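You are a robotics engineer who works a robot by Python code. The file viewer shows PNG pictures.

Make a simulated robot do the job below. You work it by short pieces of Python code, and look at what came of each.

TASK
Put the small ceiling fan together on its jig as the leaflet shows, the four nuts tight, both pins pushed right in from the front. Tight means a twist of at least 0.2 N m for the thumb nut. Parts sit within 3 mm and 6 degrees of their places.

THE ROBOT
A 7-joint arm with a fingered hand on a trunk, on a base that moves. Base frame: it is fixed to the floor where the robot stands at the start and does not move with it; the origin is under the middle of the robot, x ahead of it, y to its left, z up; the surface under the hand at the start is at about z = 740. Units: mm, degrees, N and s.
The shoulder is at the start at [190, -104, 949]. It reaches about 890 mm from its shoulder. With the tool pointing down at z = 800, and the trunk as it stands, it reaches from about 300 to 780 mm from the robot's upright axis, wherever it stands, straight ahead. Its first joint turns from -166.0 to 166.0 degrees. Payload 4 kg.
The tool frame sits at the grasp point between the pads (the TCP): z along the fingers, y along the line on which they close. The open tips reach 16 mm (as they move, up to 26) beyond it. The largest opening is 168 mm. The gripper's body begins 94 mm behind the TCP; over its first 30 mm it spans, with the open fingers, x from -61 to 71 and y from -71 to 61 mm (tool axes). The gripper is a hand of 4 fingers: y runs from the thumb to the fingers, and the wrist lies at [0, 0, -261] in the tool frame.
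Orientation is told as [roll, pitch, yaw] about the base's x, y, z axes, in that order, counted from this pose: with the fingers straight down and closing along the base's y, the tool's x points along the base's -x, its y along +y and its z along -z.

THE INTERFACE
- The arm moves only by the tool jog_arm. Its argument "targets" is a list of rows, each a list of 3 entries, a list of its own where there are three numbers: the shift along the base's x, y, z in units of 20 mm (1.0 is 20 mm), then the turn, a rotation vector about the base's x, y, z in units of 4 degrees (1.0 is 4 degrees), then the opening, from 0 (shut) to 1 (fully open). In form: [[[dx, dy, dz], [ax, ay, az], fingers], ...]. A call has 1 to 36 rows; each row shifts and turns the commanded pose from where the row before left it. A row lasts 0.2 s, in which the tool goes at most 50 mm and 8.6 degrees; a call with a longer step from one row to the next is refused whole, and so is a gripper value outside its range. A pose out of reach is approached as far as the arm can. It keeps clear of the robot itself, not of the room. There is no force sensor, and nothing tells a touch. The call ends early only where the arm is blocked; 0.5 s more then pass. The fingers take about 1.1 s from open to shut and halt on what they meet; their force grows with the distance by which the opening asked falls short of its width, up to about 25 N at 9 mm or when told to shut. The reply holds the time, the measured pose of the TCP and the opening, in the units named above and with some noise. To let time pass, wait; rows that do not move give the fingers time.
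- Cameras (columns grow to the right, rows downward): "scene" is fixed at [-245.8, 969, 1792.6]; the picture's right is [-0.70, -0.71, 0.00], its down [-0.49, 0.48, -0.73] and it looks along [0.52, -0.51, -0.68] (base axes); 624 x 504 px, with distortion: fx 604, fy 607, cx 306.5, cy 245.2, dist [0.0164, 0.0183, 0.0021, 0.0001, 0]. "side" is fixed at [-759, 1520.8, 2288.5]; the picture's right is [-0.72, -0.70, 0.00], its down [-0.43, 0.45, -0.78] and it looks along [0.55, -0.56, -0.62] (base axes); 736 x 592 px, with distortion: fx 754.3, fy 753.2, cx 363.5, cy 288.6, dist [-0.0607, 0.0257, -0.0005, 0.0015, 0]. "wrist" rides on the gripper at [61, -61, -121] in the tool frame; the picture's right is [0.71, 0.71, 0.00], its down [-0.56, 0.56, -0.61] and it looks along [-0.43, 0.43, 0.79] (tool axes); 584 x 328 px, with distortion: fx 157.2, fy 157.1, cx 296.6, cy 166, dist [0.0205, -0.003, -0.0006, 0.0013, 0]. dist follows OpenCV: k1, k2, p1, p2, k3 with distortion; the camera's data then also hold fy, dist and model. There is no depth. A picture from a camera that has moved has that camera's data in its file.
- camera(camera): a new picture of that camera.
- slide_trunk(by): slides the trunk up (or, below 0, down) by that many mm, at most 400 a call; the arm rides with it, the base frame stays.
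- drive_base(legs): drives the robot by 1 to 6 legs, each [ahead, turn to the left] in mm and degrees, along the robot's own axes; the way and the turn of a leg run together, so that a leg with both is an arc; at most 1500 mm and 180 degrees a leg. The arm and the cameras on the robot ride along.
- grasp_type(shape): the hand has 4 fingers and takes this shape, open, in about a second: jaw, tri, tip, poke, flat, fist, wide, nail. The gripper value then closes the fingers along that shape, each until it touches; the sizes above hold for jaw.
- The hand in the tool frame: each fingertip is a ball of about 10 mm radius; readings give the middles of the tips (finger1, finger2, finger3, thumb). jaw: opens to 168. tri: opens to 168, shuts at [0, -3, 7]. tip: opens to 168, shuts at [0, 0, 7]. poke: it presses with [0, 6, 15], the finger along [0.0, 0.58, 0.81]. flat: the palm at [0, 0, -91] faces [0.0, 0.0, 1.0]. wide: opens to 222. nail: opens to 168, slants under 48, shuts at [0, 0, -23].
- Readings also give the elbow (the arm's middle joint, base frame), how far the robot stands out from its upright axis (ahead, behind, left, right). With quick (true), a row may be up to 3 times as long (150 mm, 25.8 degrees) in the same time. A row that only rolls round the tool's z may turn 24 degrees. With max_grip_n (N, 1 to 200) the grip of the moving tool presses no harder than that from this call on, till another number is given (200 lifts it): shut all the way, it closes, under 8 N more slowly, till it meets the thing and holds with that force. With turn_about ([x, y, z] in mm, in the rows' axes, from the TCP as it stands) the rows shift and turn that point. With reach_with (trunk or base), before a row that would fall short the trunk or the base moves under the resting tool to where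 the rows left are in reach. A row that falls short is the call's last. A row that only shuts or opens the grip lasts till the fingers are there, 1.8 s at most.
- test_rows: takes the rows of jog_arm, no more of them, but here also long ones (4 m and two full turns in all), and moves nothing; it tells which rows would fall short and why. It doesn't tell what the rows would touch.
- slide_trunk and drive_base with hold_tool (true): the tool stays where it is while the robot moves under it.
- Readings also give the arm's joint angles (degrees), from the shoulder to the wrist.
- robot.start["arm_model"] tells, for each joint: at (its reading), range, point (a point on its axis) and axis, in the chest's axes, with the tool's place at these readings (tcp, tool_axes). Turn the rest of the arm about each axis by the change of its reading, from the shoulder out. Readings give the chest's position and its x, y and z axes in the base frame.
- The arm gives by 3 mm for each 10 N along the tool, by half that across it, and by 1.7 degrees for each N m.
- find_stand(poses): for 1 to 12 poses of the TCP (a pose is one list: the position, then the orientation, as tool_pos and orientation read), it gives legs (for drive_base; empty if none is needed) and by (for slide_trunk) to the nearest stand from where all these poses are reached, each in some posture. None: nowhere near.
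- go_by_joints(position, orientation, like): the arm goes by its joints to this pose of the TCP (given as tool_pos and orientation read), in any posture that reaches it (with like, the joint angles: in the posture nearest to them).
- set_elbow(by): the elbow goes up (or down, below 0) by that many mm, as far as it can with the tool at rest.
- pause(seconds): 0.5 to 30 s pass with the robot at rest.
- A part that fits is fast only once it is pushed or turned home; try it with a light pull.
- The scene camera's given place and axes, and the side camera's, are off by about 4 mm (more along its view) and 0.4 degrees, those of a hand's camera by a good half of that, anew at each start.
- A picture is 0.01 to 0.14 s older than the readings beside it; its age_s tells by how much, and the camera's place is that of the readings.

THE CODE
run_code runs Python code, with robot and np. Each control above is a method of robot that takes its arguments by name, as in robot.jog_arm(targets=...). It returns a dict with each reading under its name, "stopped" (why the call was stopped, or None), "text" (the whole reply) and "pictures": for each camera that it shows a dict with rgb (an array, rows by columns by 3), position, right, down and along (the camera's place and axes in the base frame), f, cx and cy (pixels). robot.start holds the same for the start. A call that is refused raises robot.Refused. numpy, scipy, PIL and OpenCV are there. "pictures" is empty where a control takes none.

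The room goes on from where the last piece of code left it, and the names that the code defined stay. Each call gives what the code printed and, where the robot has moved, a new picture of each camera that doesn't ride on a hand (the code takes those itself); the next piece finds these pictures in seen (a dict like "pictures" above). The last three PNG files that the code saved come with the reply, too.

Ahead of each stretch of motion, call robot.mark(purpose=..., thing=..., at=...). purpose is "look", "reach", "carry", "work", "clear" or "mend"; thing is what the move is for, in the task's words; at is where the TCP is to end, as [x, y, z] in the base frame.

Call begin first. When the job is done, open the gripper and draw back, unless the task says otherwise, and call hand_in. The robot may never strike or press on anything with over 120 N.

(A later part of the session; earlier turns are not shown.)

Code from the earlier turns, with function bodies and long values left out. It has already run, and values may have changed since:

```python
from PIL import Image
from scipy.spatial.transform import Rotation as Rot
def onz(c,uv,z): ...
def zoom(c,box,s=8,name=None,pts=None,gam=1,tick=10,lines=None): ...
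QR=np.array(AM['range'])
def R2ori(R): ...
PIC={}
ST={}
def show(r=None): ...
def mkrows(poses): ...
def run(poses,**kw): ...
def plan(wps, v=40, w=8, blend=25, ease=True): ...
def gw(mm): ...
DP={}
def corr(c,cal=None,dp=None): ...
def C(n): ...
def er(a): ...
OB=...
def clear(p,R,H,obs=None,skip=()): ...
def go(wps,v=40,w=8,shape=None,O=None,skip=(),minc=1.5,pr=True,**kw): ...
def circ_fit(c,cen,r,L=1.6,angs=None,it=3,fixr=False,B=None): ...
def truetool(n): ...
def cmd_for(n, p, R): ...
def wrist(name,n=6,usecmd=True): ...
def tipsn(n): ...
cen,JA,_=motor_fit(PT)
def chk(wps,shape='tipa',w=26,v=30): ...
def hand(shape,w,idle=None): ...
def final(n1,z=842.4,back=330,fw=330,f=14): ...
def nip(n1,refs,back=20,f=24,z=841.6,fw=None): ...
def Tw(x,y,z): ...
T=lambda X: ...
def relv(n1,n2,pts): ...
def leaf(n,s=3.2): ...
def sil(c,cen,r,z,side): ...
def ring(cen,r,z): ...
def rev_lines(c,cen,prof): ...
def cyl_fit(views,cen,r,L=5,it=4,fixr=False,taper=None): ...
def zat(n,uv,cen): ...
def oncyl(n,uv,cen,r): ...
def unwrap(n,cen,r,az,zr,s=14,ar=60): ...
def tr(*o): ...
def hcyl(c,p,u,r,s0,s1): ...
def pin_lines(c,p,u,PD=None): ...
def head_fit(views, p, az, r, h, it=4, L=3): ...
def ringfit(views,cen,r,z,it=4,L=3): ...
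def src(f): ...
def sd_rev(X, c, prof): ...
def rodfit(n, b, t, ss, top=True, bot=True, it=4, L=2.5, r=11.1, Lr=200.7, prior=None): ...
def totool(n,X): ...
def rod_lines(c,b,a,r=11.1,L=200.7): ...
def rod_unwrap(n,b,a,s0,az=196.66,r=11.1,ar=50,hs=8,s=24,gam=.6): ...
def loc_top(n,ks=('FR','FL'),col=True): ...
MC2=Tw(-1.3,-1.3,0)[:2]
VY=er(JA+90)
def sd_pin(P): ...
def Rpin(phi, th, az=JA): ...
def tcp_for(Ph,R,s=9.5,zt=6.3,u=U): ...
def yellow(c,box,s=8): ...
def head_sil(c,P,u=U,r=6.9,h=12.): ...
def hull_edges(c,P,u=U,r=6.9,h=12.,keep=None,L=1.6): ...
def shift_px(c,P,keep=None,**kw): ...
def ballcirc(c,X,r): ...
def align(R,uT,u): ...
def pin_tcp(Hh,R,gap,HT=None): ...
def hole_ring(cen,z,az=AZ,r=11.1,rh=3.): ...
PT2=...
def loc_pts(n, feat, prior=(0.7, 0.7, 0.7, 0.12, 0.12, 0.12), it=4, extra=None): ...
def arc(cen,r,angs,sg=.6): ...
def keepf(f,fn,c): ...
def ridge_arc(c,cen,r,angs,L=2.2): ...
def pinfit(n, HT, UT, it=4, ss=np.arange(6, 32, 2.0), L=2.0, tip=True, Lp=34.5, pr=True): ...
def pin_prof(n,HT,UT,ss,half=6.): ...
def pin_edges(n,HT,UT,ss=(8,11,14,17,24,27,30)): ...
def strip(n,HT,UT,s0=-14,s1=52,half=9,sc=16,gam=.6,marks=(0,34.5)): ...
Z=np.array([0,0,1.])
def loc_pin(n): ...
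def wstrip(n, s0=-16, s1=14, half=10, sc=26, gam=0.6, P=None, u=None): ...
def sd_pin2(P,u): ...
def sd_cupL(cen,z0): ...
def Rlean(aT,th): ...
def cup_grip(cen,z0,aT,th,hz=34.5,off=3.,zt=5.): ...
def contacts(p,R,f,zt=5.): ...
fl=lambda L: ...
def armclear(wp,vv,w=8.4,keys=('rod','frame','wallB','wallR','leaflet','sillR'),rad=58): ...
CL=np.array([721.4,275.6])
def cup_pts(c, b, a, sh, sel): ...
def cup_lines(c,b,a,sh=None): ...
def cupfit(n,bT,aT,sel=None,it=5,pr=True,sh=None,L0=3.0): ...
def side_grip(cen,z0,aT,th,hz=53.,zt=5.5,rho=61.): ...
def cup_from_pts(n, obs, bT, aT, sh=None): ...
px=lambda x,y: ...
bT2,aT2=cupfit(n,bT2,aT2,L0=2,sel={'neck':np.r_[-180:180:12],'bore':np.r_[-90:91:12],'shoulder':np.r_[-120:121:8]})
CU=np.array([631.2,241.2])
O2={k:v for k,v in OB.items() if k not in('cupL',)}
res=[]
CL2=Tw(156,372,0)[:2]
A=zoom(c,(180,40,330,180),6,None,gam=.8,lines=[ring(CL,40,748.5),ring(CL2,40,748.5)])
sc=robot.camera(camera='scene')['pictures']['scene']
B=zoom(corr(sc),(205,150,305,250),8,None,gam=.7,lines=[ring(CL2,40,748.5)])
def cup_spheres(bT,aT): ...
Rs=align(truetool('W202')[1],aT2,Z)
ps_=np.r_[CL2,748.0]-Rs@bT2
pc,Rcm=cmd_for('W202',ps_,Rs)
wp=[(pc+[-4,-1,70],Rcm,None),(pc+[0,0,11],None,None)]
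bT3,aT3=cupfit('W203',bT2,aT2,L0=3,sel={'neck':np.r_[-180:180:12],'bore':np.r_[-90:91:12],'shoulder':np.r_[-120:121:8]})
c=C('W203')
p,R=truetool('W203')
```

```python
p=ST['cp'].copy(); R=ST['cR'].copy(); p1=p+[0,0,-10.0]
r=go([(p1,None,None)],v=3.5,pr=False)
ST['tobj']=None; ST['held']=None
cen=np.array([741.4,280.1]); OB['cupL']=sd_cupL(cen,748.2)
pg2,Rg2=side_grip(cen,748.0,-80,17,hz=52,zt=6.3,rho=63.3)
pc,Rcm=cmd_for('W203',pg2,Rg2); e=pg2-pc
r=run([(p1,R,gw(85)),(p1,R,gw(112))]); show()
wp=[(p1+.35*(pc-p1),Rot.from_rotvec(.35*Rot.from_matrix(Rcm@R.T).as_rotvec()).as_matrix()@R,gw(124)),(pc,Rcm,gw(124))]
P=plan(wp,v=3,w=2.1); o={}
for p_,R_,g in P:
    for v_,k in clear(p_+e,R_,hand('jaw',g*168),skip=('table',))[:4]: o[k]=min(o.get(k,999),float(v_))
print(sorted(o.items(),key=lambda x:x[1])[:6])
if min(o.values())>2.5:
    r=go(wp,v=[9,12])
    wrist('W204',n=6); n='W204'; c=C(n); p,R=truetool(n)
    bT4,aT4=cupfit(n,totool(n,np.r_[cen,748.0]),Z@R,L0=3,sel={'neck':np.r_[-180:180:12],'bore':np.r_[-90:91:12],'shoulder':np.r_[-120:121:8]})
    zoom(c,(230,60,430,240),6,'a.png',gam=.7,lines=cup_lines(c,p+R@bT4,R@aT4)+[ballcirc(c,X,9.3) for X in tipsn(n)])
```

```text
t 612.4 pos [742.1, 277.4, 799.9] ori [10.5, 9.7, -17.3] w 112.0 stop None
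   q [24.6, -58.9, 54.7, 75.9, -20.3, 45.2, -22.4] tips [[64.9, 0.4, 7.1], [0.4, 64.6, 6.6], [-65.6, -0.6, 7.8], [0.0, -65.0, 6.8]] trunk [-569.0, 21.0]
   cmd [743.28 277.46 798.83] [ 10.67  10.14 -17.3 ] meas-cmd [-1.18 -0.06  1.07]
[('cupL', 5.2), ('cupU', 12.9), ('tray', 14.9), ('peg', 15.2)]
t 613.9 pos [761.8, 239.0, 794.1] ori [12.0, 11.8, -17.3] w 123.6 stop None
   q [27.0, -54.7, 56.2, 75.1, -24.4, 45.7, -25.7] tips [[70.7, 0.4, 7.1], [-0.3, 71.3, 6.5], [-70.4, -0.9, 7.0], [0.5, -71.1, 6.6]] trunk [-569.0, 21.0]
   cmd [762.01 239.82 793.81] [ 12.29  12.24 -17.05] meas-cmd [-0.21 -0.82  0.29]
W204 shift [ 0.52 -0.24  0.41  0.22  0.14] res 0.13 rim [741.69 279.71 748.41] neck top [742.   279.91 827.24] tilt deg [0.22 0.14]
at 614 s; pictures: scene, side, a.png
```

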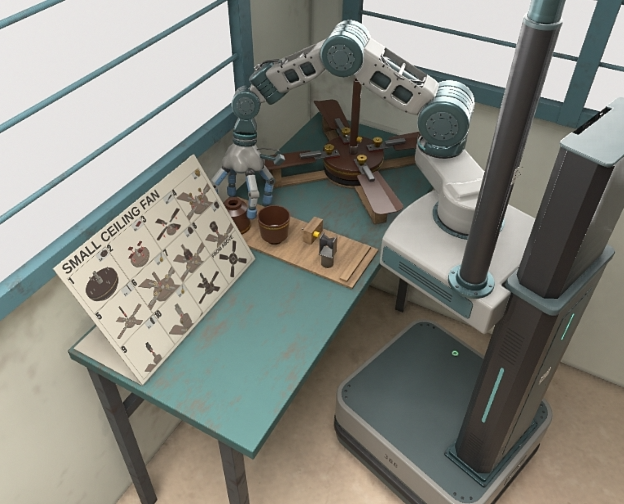

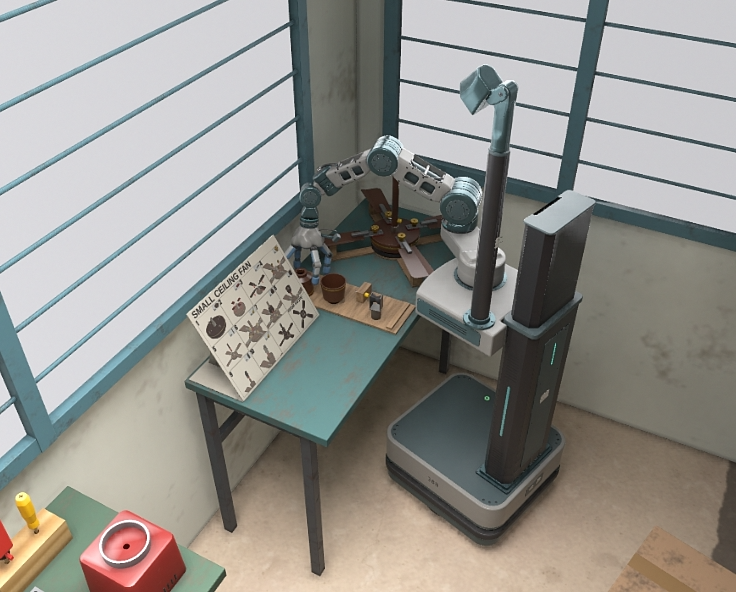

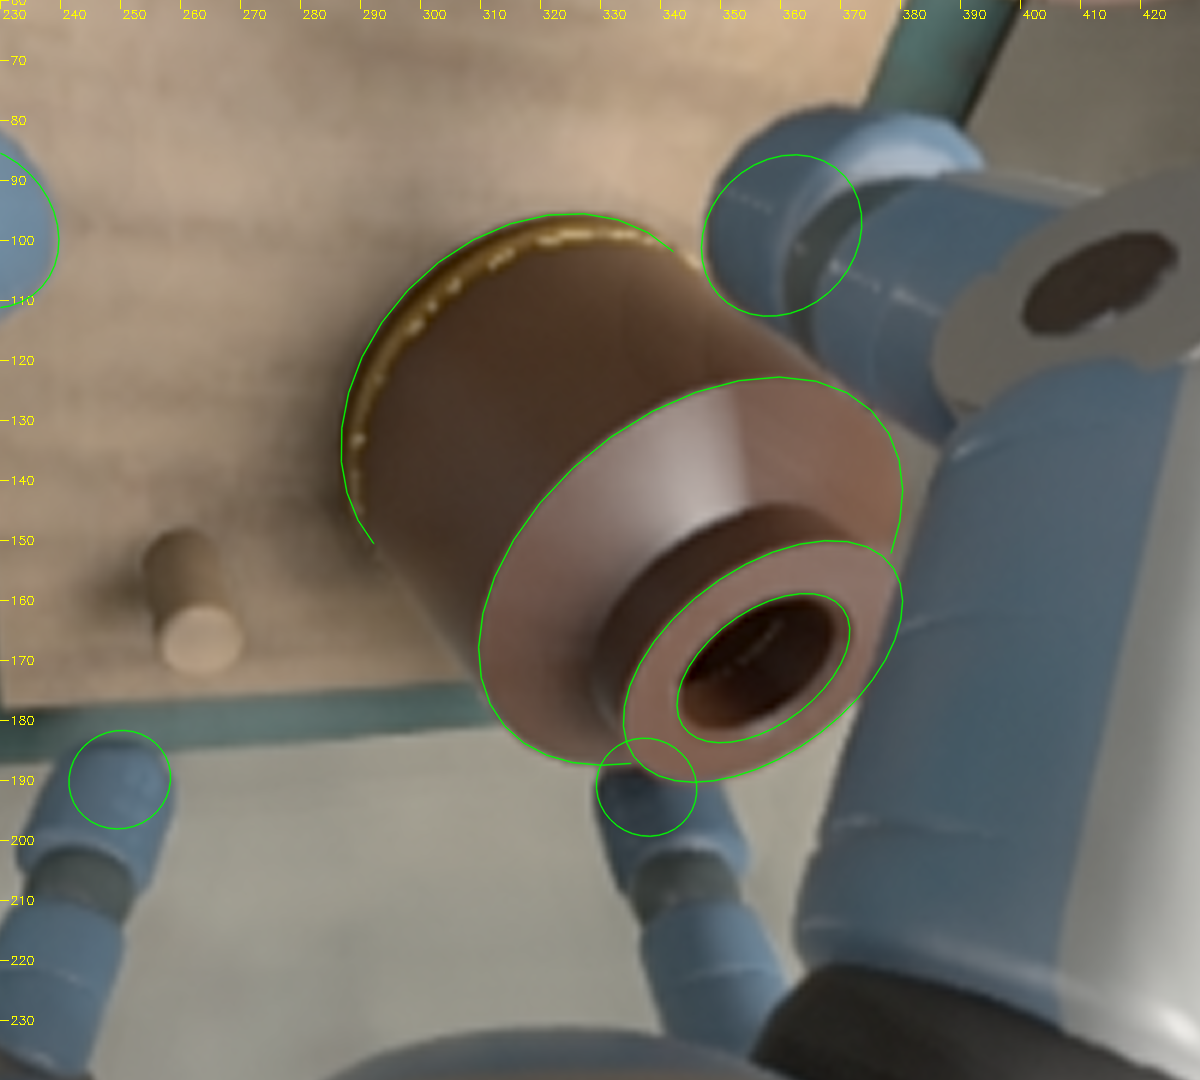

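```python
def pinch_geo(bT,aT,tips):
    o=[]
    for t in tips:
        h=(t-bT)@aT; d=t-bT-h*aT; o.append((h,np.linalg.norm(d)-(40-5*h/60.7)-9.3,d))
    m=(tips[0]+tips[1])/2; h=(m-bT)@aT; d=m-bT-h*aT; k=np.array([1,1,0.]); k=k-(k@aT)*aT; k/=np.linalg.norm(k)
    return 'h',[round(x[0],1) for x in o],'gap',[round(x[1],1) for x in o],'line past axis',round(d@k,2),'sideways',round(d@np.array([1,-1,0])/2**.5,2)
for rho in (66,64,63,62,61): print(rho,pinch_geo(bT4,aT4,np.array([[rho,0,6.6],[0,rho,6.6]])))
R=ST['cR'].copy(); p,Rt=truetool('W204')
m=np.array([31.6,31.6,6.5]); h=(m-bT4)@aT4; d=-(Rt@(m-bT4-h*aT4)); print('shift',d)
p=ST['cp']+d
r=run([(p,R,gw(114)),(p,R,gw(106)),(p,R,gw(95)),(p,R,gw(95)),(p,R,gw(95)),(p,R,gw(95))],max_grip_n=14); show()
wrist('W205',n=6); n='W205'; c=C(n); p,R=truetool(n)
SELC={'neck':np.r_[-180:-120:12,-100:100:12],'bore':np.r_[-90:91:12],'shoulder':np.r_[-120:70:8]}
bT5,aT5=cupfit(n,bT4-d@Rt,aT4,L0=3,sel={'neck':np.r_[-180:180:12],'bore':np.r_[-90:91:12],'shoulder':np.r_[-120:121:8]})
print(pinch_geo(bT5,aT5,np.array(ST['r']['fingertips'])))
zoom(c,(230,60,430,240),6,'a.png',gam=.7,lines=cup_lines(c,p+R@bT5,R@aT5)+[ballcirc(c,X,9.3) for X in tipsn(n)]);
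```

```text
66 ('h', [np.float64(52.7), np.float64(53.0)], 'gap', [np.float64(1.9), np.float64(1.6)], 'line past axis', np.float64(1.49), 'sideways', np.float64(0.13))
64 ('h', [np.float64(52.3), np.float64(52.6)], 'gap', [np.float64(0.4), np.float64(0.2)], 'line past axis', np.float64(0.14), 'sideways', np.float64(0.13))
63 ('h', [np.float64(52.1), np.float64(52.4)], 'gap', [np.float64(-0.3), np.float64(-0.6)], 'line past axis', np.float64(-0.54), 'sideways', np.float64(0.13))
62 ('h', [np.float64(51.9), np.float64(52.2)], 'gap', [np.float64(-1.0), np.float64(-1.3)], 'line past axis', np.float64(-1.21), 'sideways', np.float64(0.13))
61 ('h', [np.float64(51.7), np.float64(52.0)], 'gap', [np.float64(-1.7), np.float64(-2.0)], 'line past axis', np.float64(-1.89), 'sideways', np.float64(0.13))
shift [-0.08  0.44 -0.  ]
t 616.3 pos [761.5, 240.7, 794.7] ori [12.0, 11.8, -17.3] w 97.6 stop None
   q [26.9, -54.6, 56.2, 75.0, -24.4, 45.8, -25.6] tips [[61.5, -0.2, 6.8], [0.3, 61.2, 6.9], [-58.0, -0.4, 7.3], [-0.6, -56.8, 6.7]] trunk [-569.0, 21.0]
   cmd [761.93 240.27 793.81] [ 12.29  12.24 -17.05] meas-cmd [-0.43  0.43  0.89]
W205 shift [ 1.2  -1.61 -0.44 -0.56 -0.23] res 0.15 rim [743.49 279.07 748.08] neck top [742.98 278.97 826.91] tilt deg [-0.37 -0.07]
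('h', [np.float64(52.4), np.float64(51.8), np.float64(26.7), np.float64(28.1)], 'gap', [np.float64(-0.9), np.float64(-2.4), np.float64(42.4), np.float64(42.2)], 'line past axis', np.float64(0.86), 'sideways', np.float64(0.72))
at 616 s; pictures: scene, side, a.png
```

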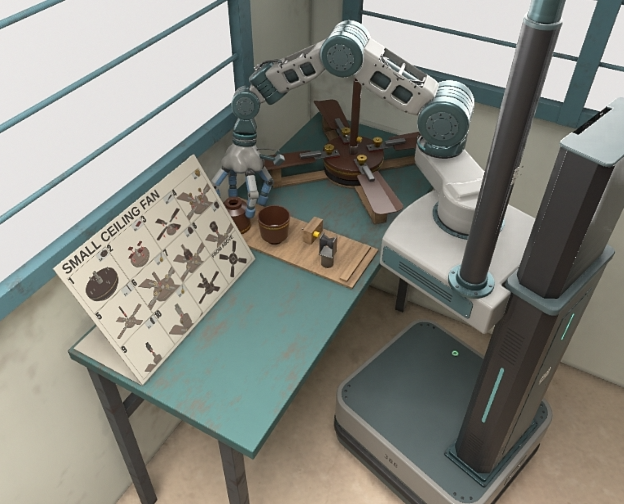

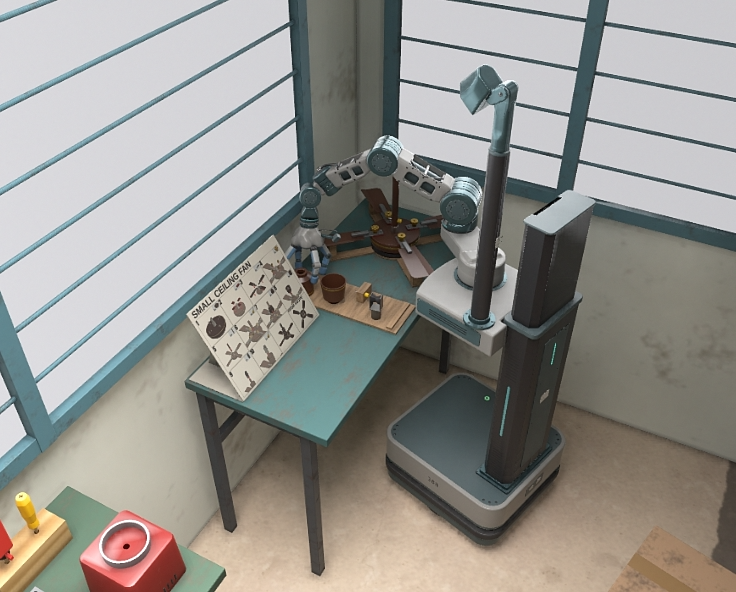

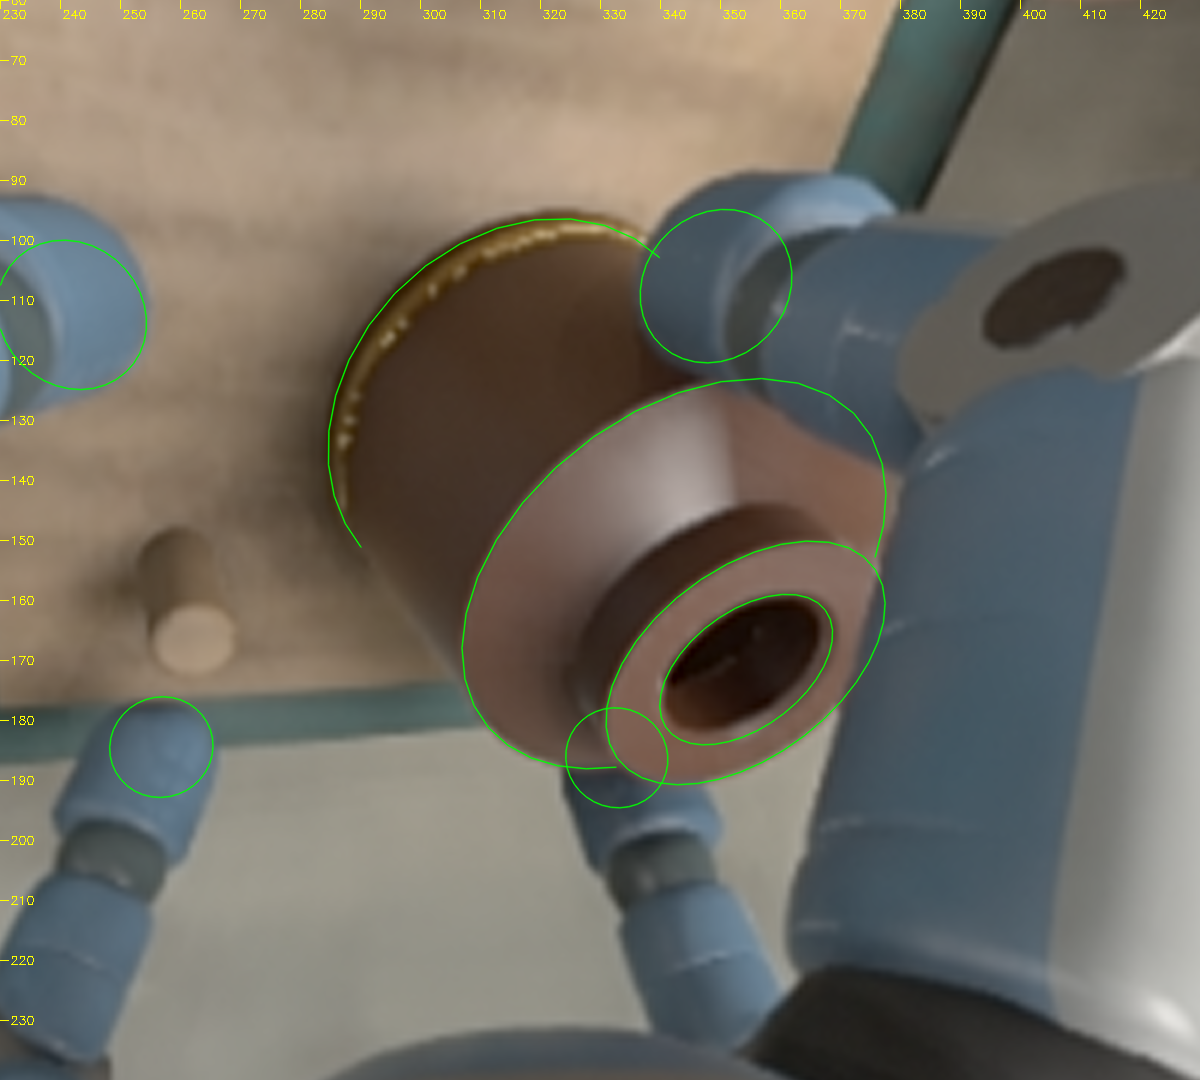

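```python
robot.mark(purpose='carry',thing='lower cup',at=[float(x) for x in side_grip(MC2,810.5,-135,17)[0]])
p=ST['cp'].copy(); R=ST['cR'].copy()
r=run([(p,R,gw(89)),(p+[0,0,2],R,gw(89)),(p+[0,0,9],R,gw(89)),(p+[0,0,18],R,gw(89)),(p+[0,0,25],R,gw(89))]); show()
wrist('W206',n=6); n='W206'; c=C(n); p,R=truetool(n)
SELS={'neck':np.r_[-180:180:12],'bore':np.r_[-90:91:12],'shoulder':np.r_[-120:121:8]}
bT6,aT6=cupfit(n,bT5,aT5,L0=3,sel=SELS)
print(pinch_geo(bT6,aT6,np.array(ST['r']['fingertips'])))
zoom(c,(230,60,430,240),6,'a.png',gam=.7,lines=cup_lines(c,p+R@bT6,R@aT6));
```

```text
t 618.6 pos [760.4, 240.1, 820.6] ori [12.3, 12.1, -17.2] w 93.0 stop None
   q [26.6, -53.9, 53.1, 75.4, -26.3, 48.3, -23.9] tips [[59.5, 0.5, 7.2], [0.2, 60.1, 7.5], [-53.6, -0.5, 6.6], [0.0, -54.0, 7.1]] trunk [-569.0, 21.0]
   cmd [761.93 240.27 818.81] [ 12.29  12.24 -17.05] meas-cmd [-1.53 -0.17  1.79]
W206 shift [-0.29 -0.99 -0.24  0.24  0.51] res 0.12 rim [742.2  277.66 773.47] neck top [742.24 277.82 852.3 ] tilt deg [0.03 0.12]
('h', [np.float64(51.7), np.float64(51.5), np.float64(28.4), np.float64(27.9)], 'gap', [np.float64(-3.6), np.float64(-2.4), np.float64(38.3), np.float64(38.1)], 'line past axis', np.float64(0.96), 'sideways', np.float64(-0.64))
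at 619 s; pictures: scene, side, a.png
```

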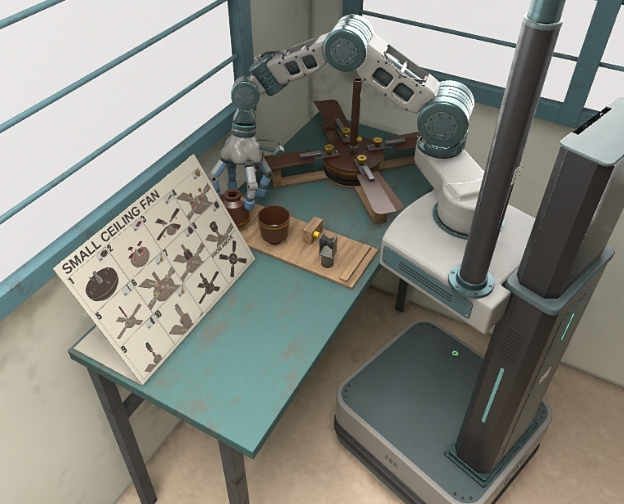

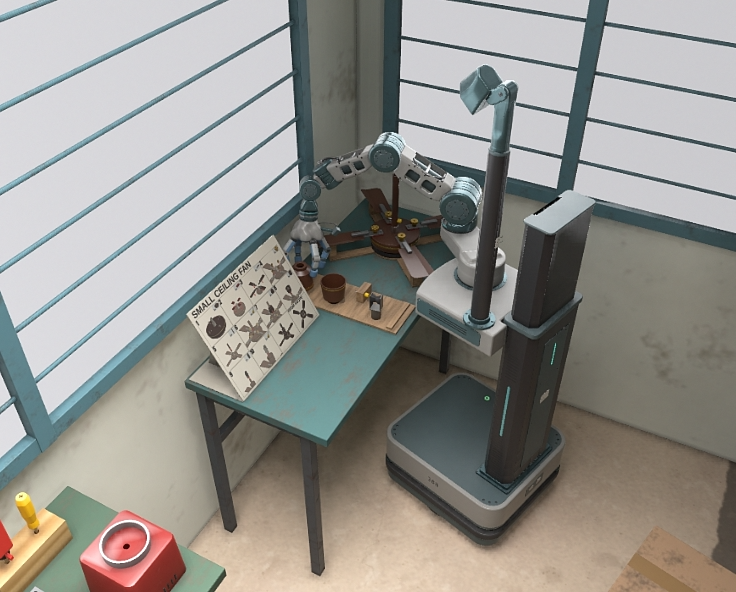

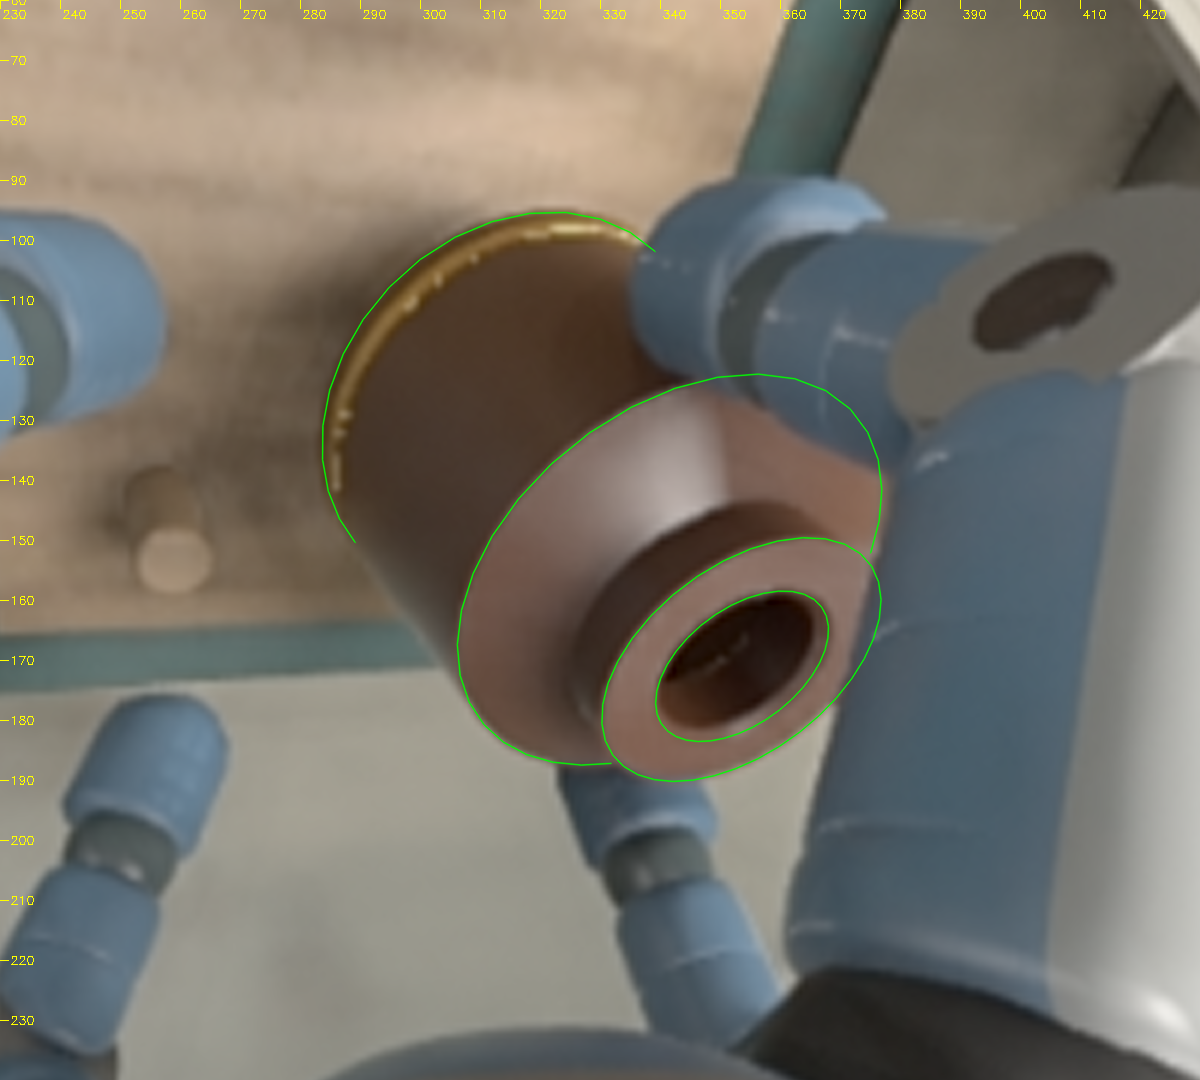

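```python
ST['tobj']=None
def cup_pose(rim,aT,bT,aT_,R_=None):
    R_=align(Rlean(aT,17),aT_,Z); return np.array(rim)-R_@bT,R_
for aT in (-90,-100,-135):
    p_,R_=cup_pose(np.r_[MC2,810.5],aT,bT6,aT6); print(aT,fl(clear(p_,R_,hand('jaw',94),skip=('table','cupL'))[:4]),fl(clear(p_,R_,hand('jaw',124),skip=('table','cupL'))[:4]))
OB.pop('cupL',None); ST['tobj']=cup_spheres(bT6,aT6); ST['held']=95
pL,RL=cup_pose(np.r_[MC2,1047.]+62*VY,-90,bT6,aT6)
p=ST['cp'].copy()
wp=[(p+[-3,-6,60],None,None),(Tw(120,250,975),None,None),(Tw(30,70,1085),RL,None),(pL,None,None)]; vv=[22,30,30,18]
print(chk(wp,'jaw',95,v=vv),armclear(wp,vv))
print(robot.test_rows(targets=mkrows(plan(wp+[(pL-62*VY,None,None),(pL-62*VY-[0,0,237],None,None)],v=vv+[45,45],w=8.4)))['text'])
```

```text
-90 [(5.6, 'nBR'), (6.7, 'nFR'), (7.0, 'pin1'), (8.3, 'rod')] [(8.3, 'rod'), (11.8, 'bladeFR'), (13.1, 'bladeBR'), (13.5, 'nBR')]
-100 [(-3.4, 'nFR'), (5.4, 'bladeFR'), (6.8, 'pin1'), (8.3, 'rod')] [(-1.6, 'bladeFR'), (8.0, 'nFR'), (8.3, 'rod'), (18.0, 'pin1')]
-135 [(8.3, 'rod'), (11.5, 'pin1'), (17.3, 'nFR'), (18.2, 'motor')] [(8.3, 'rod'), (18.6, 'motor'), (18.7, 'nBR'), (18.8, 'nFL')]
[('rod', 17.2), ('peg', 20.9), ('frame', 23.1), ('cupU', 26.7), ('leaflet', 47.3), ('wallB', 48.0)] ({'rod': 155.5, 'frame': 23.8, 'wallB': 48.8, 'wallR': 97.6, 'leaflet': 116.7, 'sillR': 288.1}, array([ 35.,  -9.,  13.,  88., -82.,  77.,  -7.]))
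would fall short: row 15, 16, 17, 18, 19, 20 (row 15: joint 5 at its end (1 is at the shoulder); short by 23.0 mm and 1.0 degrees; another posture of the arm reaches the last pose; with reach_with the robot looks for a place from which the rows are in reach)
fingertips at the last pose, as now bent (base frame): [[656.0, -135.0, 862.0], [738.0, -111.0, 863.0], [755.0, -187.0, 839.0], [682.0, -208.0, 839.0]]
at 619 s; pictures: scene, side
```

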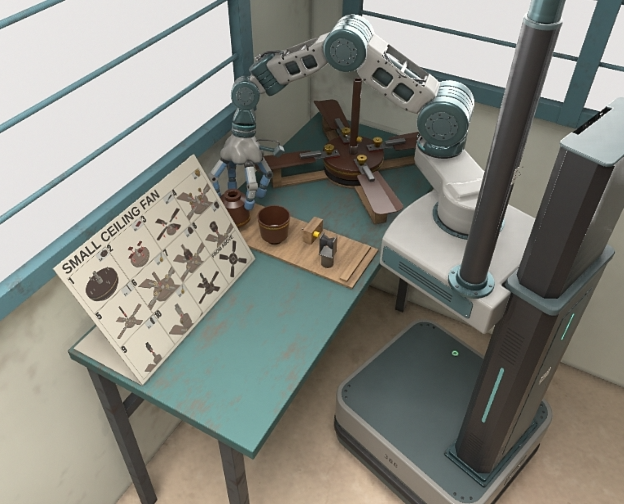

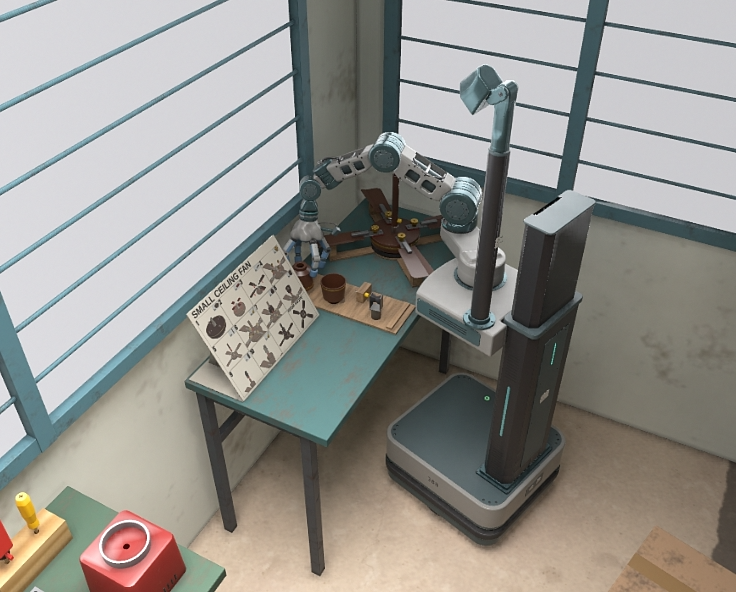

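```python
print(QR, ST['r']['joint angles'], ST['r']['elbow'])
for aT in (-135,-180,135):
    d=er(JA+aT+180)
    pL,RL=cup_pose(np.r_[MC2,1047.]+62*VY,aT,bT6,aT6); p=ST['cp'].copy()
    mid=Rot.from_rotvec(.4*Rot.from_matrix(RL@ST['cR'].T).as_rotvec()).as_matrix()@ST['cR']
    wp=[(p+[-3,-6,60],None,None),(Tw(100,250,965),mid,None),(pL+[5,50,-5],RL,None),(pL,None,None)]; vv=[22,30,30,18]
    print(aT,chk(wp,'jaw',95,v=vv),armclear(wp,vv))
    rows=mkrows(plan(wp+[(pL-62*VY,None,None),(pL-62*VY-[0,0,237],None,None)],v=vv+[45,45],w=8.4)); print(len(rows),robot.test_rows(targets=rows)['text'][:260])
```

```text
[[-164.  164.]
 [-135.  135.]
 [ -84.  118.]
 [   2.  147.]
 [ -84.   84.]
 [-115.  115.]
 [-172.  172.]] [26.6, -53.9, 53.1, 75.4, -26.3, 48.3, -23.9] [595.0, 32.8, 1212.8]
-135 [('rod', 17.2), ('peg', 20.9), ('frame', 23.1), ('cupU', 26.7), ('leaflet', 47.3), ('bladeBL', 64.3)] ({'rod': 145.0, 'frame': 23.8, 'wallB': 48.8, 'wallR': 137.2, 'leaflet': 116.7, 'sillR': 259.5}, array([ 65., -50.,   2.,  97., -53.,  69.,  20.]))
26 every row is in reach
fingertips at the last pose, as now bent (base frame): [[661.0, -103.0, 862.0], [735.0, -144.0, 862.0], [694.0, -209.0, 839.0], [627.0, -173.0, 839.0]]
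-180 [('rod', 17.2), ('peg', 20.9), ('frame', 23.1), ('cupU', 26.7), ('leaflet', 47.3), ('bladeBL', 61.5)] ({'rod': 161.6, 'frame': 23.8, 'wallB': 48.8, 'wallR': 249.4, 'leaflet': 116.7, 'sillR': 261.0}, array([ 62., -71., -16., 115.,  -5.,  65.,  43.]))
26 every row is in reach
fingertips at the last pose, as now bent (base frame): [[686.0, -84.0, 862.0], [710.0, -165.0, 862.0], [635.0, -183.0, 838.0], [613.0, -110.0, 838.0]]
135 [('rod', 17.2), ('peg', 20.9), ('frame', 23.1), ('cupU', 26.7), ('leaflet', 47.3), ('bladeBL', 59.4)] ({'rod': 171.2, 'frame': 23.8, 'wallB': 48.8, 'wallR': 279.2, 'leaflet': 116.7, 'sillR': 278.8}, array([ 44., -84., -15., 114.,  47.,  68.,  68.]))
31 every row is in reach
fingertips at the last pose, as now bent (base frame): [[718.0, -87.0, 863.0], [677.0, -162.0, 863.0], [611.0, -121.0, 839.0], [648.0, -54.0, 839.0]]
at 619 s; pictures: scene, side
```

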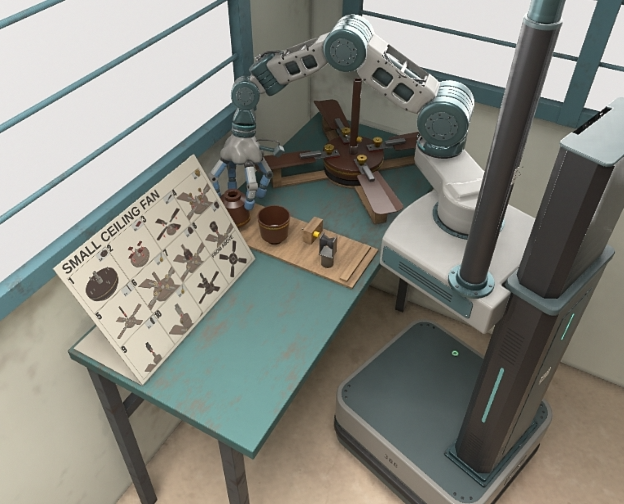

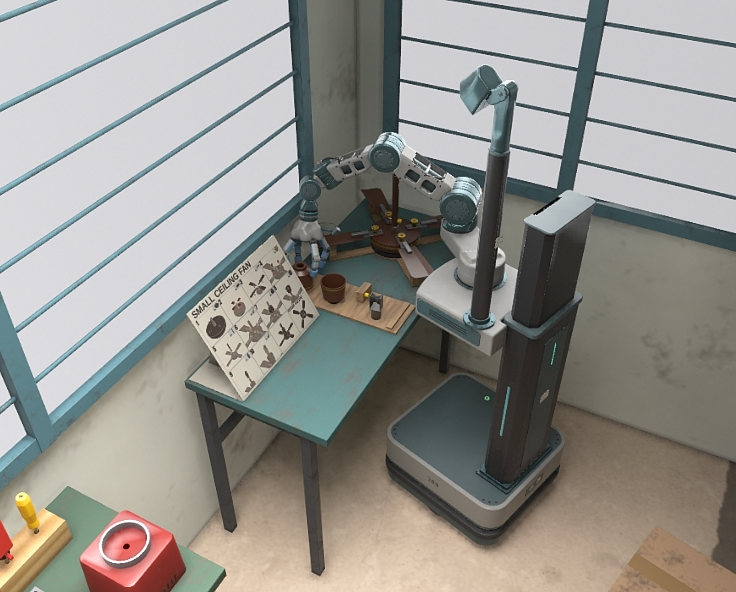

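```python
OFF=62*er(JA+52)
pL,RL=cup_pose(np.r_[MC2,1046.]+OFF,-135,bT6,aT6); p=ST['cp'].copy()
mid=Rot.from_rotvec(.4*Rot.from_matrix(RL@ST['cR'].T).as_rotvec()).as_matrix()@ST['cR']
wp=[(p+[-3,-6,60],None,None),(Tw(105,240,975),mid,None),(pL+35*er(JA+65)-[0,0,3],RL,None),(pL,None,None)]; vv=[20,28,28,15]
print(chk(wp,'jaw',95,v=vv))
r=go(wp,v=vv,w=7)
wrist('W207',n=12); n='W207'; c=C(n); p,R=truetool(n)
bT7,aT7=cupfit(n,bT6,aT6,L0=3,sel=SELS); print(pinch_geo(bT7,aT7,np.array(ST['r']['fingertips'])))
zoom(c,(220,40,400,220),6,'a.png',gam=.7,lines=cup_lines(c,p+R@bT7,R@aT7)+rod_lines(c,np.r_[MC2,834.3],Z))
Image.fromarray(PIC[n]['rgb']).resize((1168,656),Image.BICUBIC).save('b.png')
```

```text
[('rod', 16.8), ('peg', 20.7), ('frame', 23.1), ('cupU', 26.7), ('leaflet', 47.4), ('bladeBL', 65.4)]
t 623.1 pos [699.8, -103.0, 1091.7] ori [12.7, 11.7, -71.9] w 92.5 stop None
   q [59.1, -43.8, 7.7, 90.3, -54.2, 69.4, 21.0] tips [[58.7, -0.2, 6.7], [-0.2, 59.2, 7.4], [-53.6, -0.5, 6.6], [0.0, -54.0, 7.1]] trunk [-569.0, 21.0]
   cmd [ 701.17 -102.54 1092.01] [ 12.39  12.08 -72.02] meas-cmd [-1.37 -0.46 -0.31]
W207 shift [ 0.28 -0.67 -1.03  0.21  1.38] res 0.17 rim [ 720.36  -67.92 1044.46] neck top [ 720.18  -65.67 1123.26] tilt deg [-0.13  1.64]
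('h', [np.float64(53.2), np.float64(52.0), np.float64(27.4), np.float64(27.5)], 'gap', [np.float64(-3.0), np.float64(-3.3), np.float64(36.8), np.float64(37.4)], 'line past axis', np.float64(0.56), 'sideways', np.float64(0.11))
at 623 s; pictures: scene, side, a.png, b.png
```

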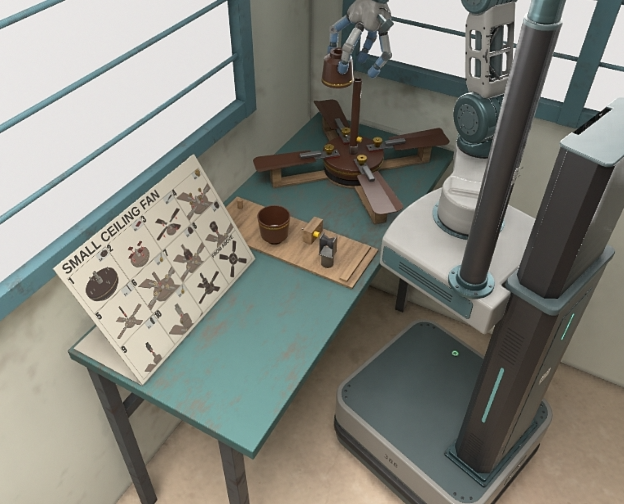

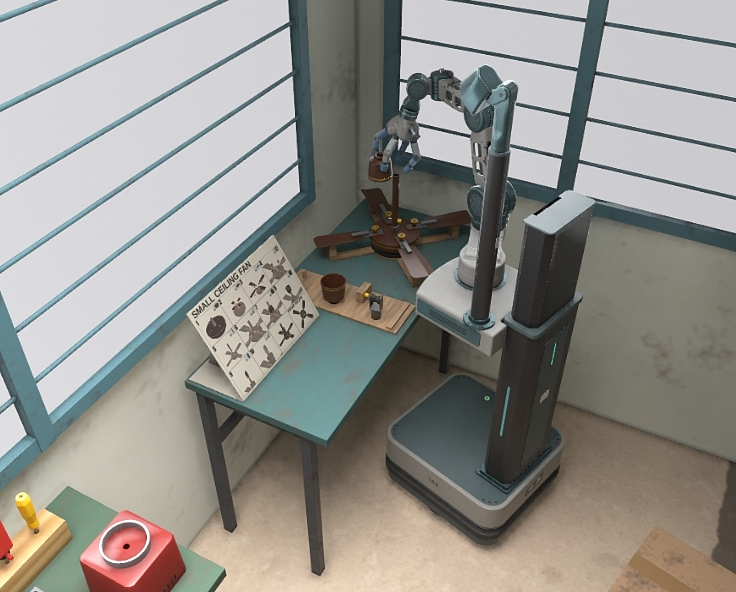

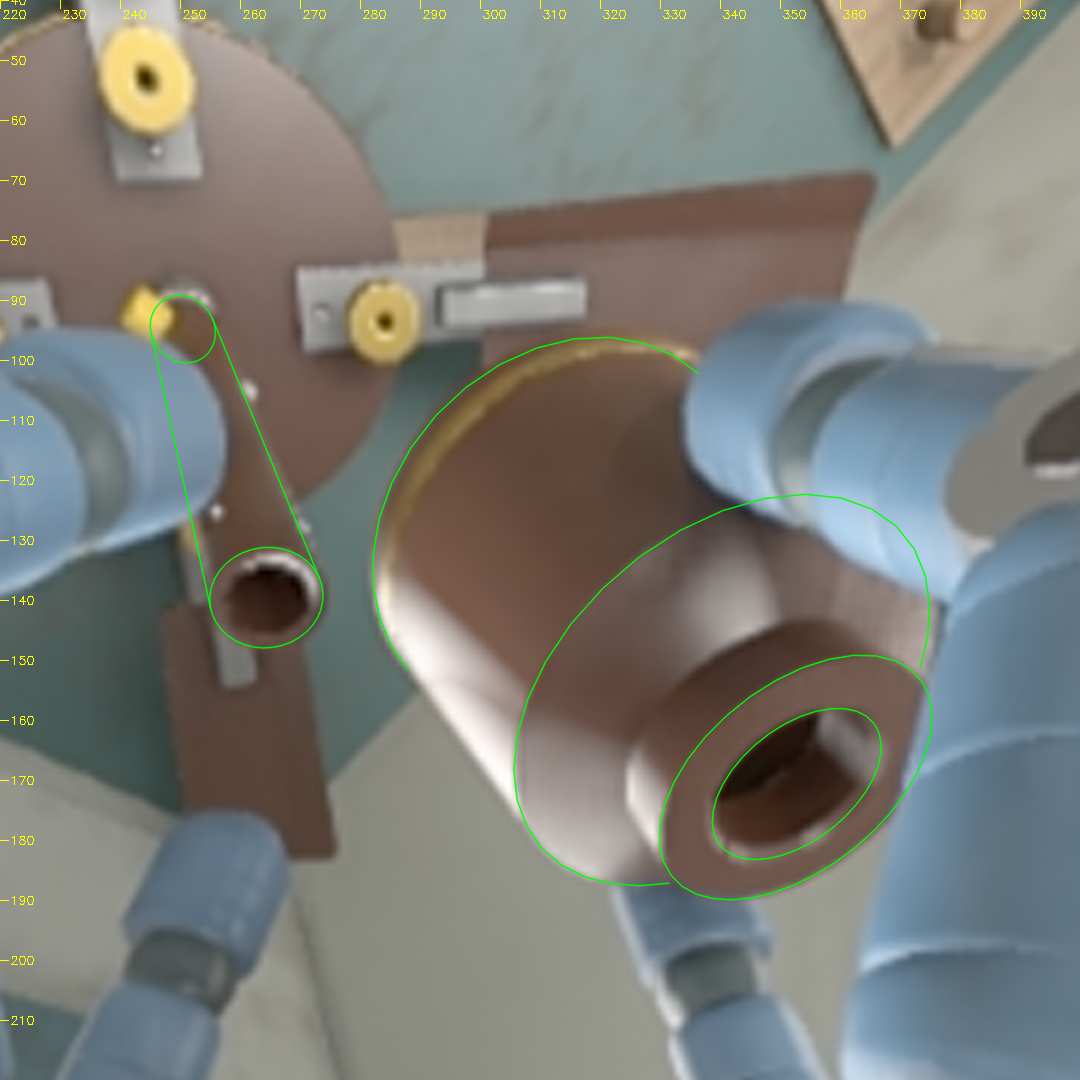

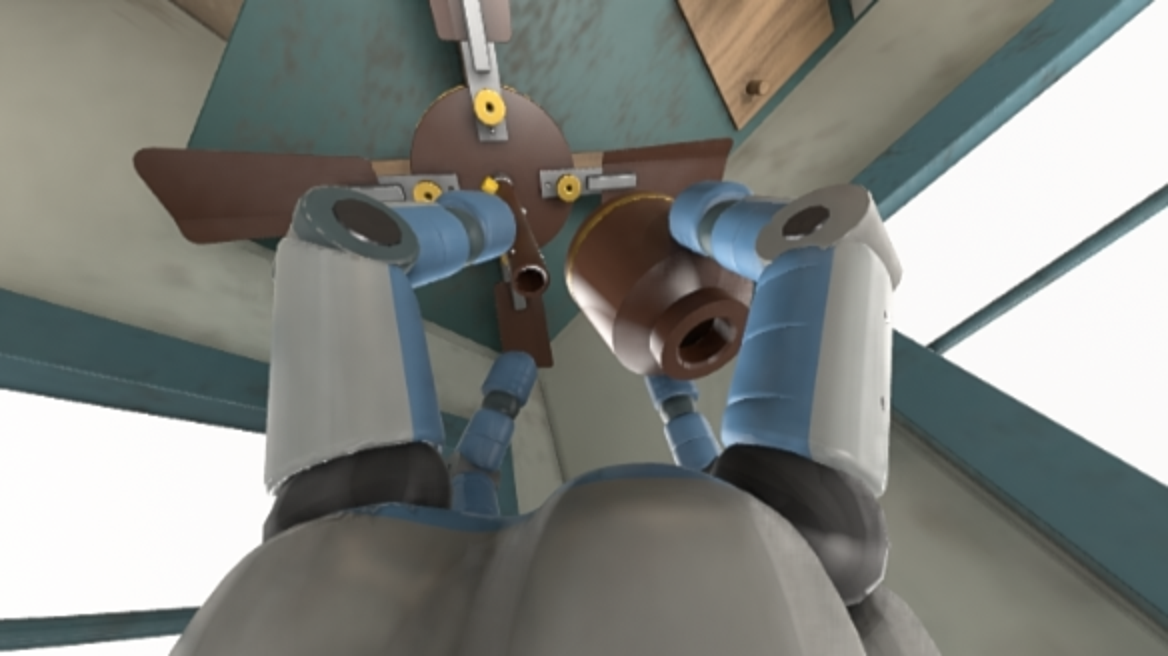

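```python
n='W207'; DP.pop(n,None); c=C(n)
def nut_feat(n,ks,fn=None):
    c=C(n); F=[]
    for k in ks:
        f=arc(PT2['N'+k],13,np.arange(0,360,12)); F.append(keepf(f,lambda u:(u[:,1]>3)&(u[:,0]>3)&(fn(u) if fn else True),c))
    return F
F=nut_feat(n,['FL','BL'])+nut_feat(n,['FR'],lambda u:u[:,1]<94.5)
loc_pts(n,F,prior=(.7,.7,.7,.08,.08,.08)); c=C(n); p,R=truetool(n)
a=circ_fit(c,np.r_[MC2,1034.6],11.1,L=1.3,angs=np.arange(JA-45-100,JA-45+101,10),fixr=True); print('outer',a)
b=circ_fit(c,np.r_[MC2,1034.6],8.5,L=1.0,fixr=False); print('inner',b)
bT7,aT7=cupfit(n,bT7,aT7,L0=1.5,sel={'neck':np.r_[-180:-150:12,-120:100:10],'bore':np.r_[-90:91:12],'shoulder':np.r_[-130:-60:8,0:30:8],'base':np.r_[-70:50:8]})
print('bore centre',p+R@(bT7+71*aT7))
A=zoom(c,(248,124,282,156),20,None,gam=.6,lines=[ring(a[0],11.1,1034.6),ring(a[0],8.5,1034.6)])
B=zoom(c,(275,88,385,198),6,None,gam=.6,lines=cup_lines(c,p+R@bT7,R@aT7))
Image.fromarray(np.hstack([A,B[:640]])).save('a.png')
```

```text
W207 dp [-0.61 -0.18 -0.2   0.02 -0.06 -0.03] res [(0.0, 0.33), (-0.11, 0.15), (-0.08, 0.09)] err [-1.4  -0.23 -0.77]
outer (array([ 698.66, -123.35, 1034.6 ]), 11.1, np.float64(0.535675660465811))
inner (array([ 697.73, -123.31, 1034.6 ]), np.float64(7.980757070734199), np.float64(0.2541568654823399))
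W207 shift [ 0.5  -0.25 -0.09 -0.7   0.64] res 0.27 rim [ 720.8   -69.01 1044.08] neck top [ 719.73  -65.85 1122.84] tilt deg [-0.78  2.3 ]
bore centre [ 719.84  -66.16 1115.01]
at 623 s; pictures: a.png
```

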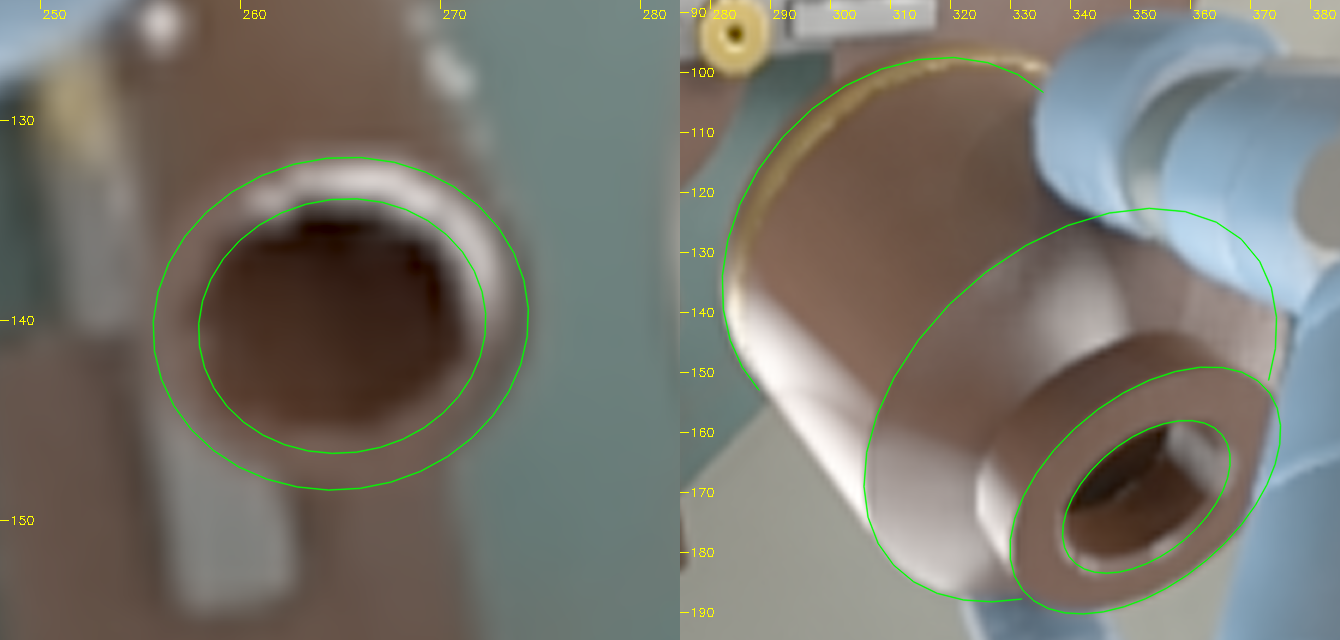

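```python
aTm=(aT7+cupfit('W207',bT6,aT6,L0=3,sel=SELS,pr=False)[1]); aTm/=np.linalg.norm(aTm); boreT=bT7+71*aT7
RT=np.array([698.0,-123.3]); p,R=truetool('W207')
Rn=align(R,aTm,Z); pn=np.r_[RT,1116.]-Rn@boreT
pc,Rcm=cmd_for('W207',pn,Rn)
wp=[(pc,Rcm,None),(pc-[0,0,50],None,None),(pc-[0,0,74.5],None,None)]
r=go(wp,v=[20,18,9])
wrist('W208',n=12); n='W208'; c=C(n); p,R=truetool(n)
Image.fromarray(PIC[n]['rgb']).resize((1168,656),Image.BICUBIC).save('b.png')
bT8,aT8=cupfit(n,boreT-71*aTm,aTm,L0=2,sel=SELS); print('bore centre',p+R@(bT8+71*aT8))
zoom(c,(320,140,385,200),16,'a.png',gam=.55,lines=[ring(RT,11.1,1034.6),ring(RT,8.5,1034.6)]+cup_lines(c,p+R@bT8,R@aT8)[2:3]);
```

```text
t 626.1 pos [676.7, -158.4, 1018.1] ori [12.6, 14.0, -72.2] w 92.5 stop None
   q [71.5, -51.3, 11.6, 100.9, -39.3, 59.8, -0.9] tips [[58.7, -0.2, 6.7], [0.5, 57.5, 6.8], [-53.6, -0.5, 6.6], [0.0, -54.0, 7.1]] trunk [-569.0, 21.0]
   cmd [ 679.15 -158.83 1017.4 ] [ 12.6   14.09 -71.98] meas-cmd [-2.45  0.43  0.7 ]
W208 shift [-0.37  0.46  0.16  0.13 -0.84] res 0.17 rim [ 697.74 -121.63  971.59] neck top [ 698.29 -122.97 1050.41] tilt deg [ 0.4  -0.97]
bore centre [ 698.24 -122.83 1042.58]
at 626 s; pictures: scene, side, b.png, a.png
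```

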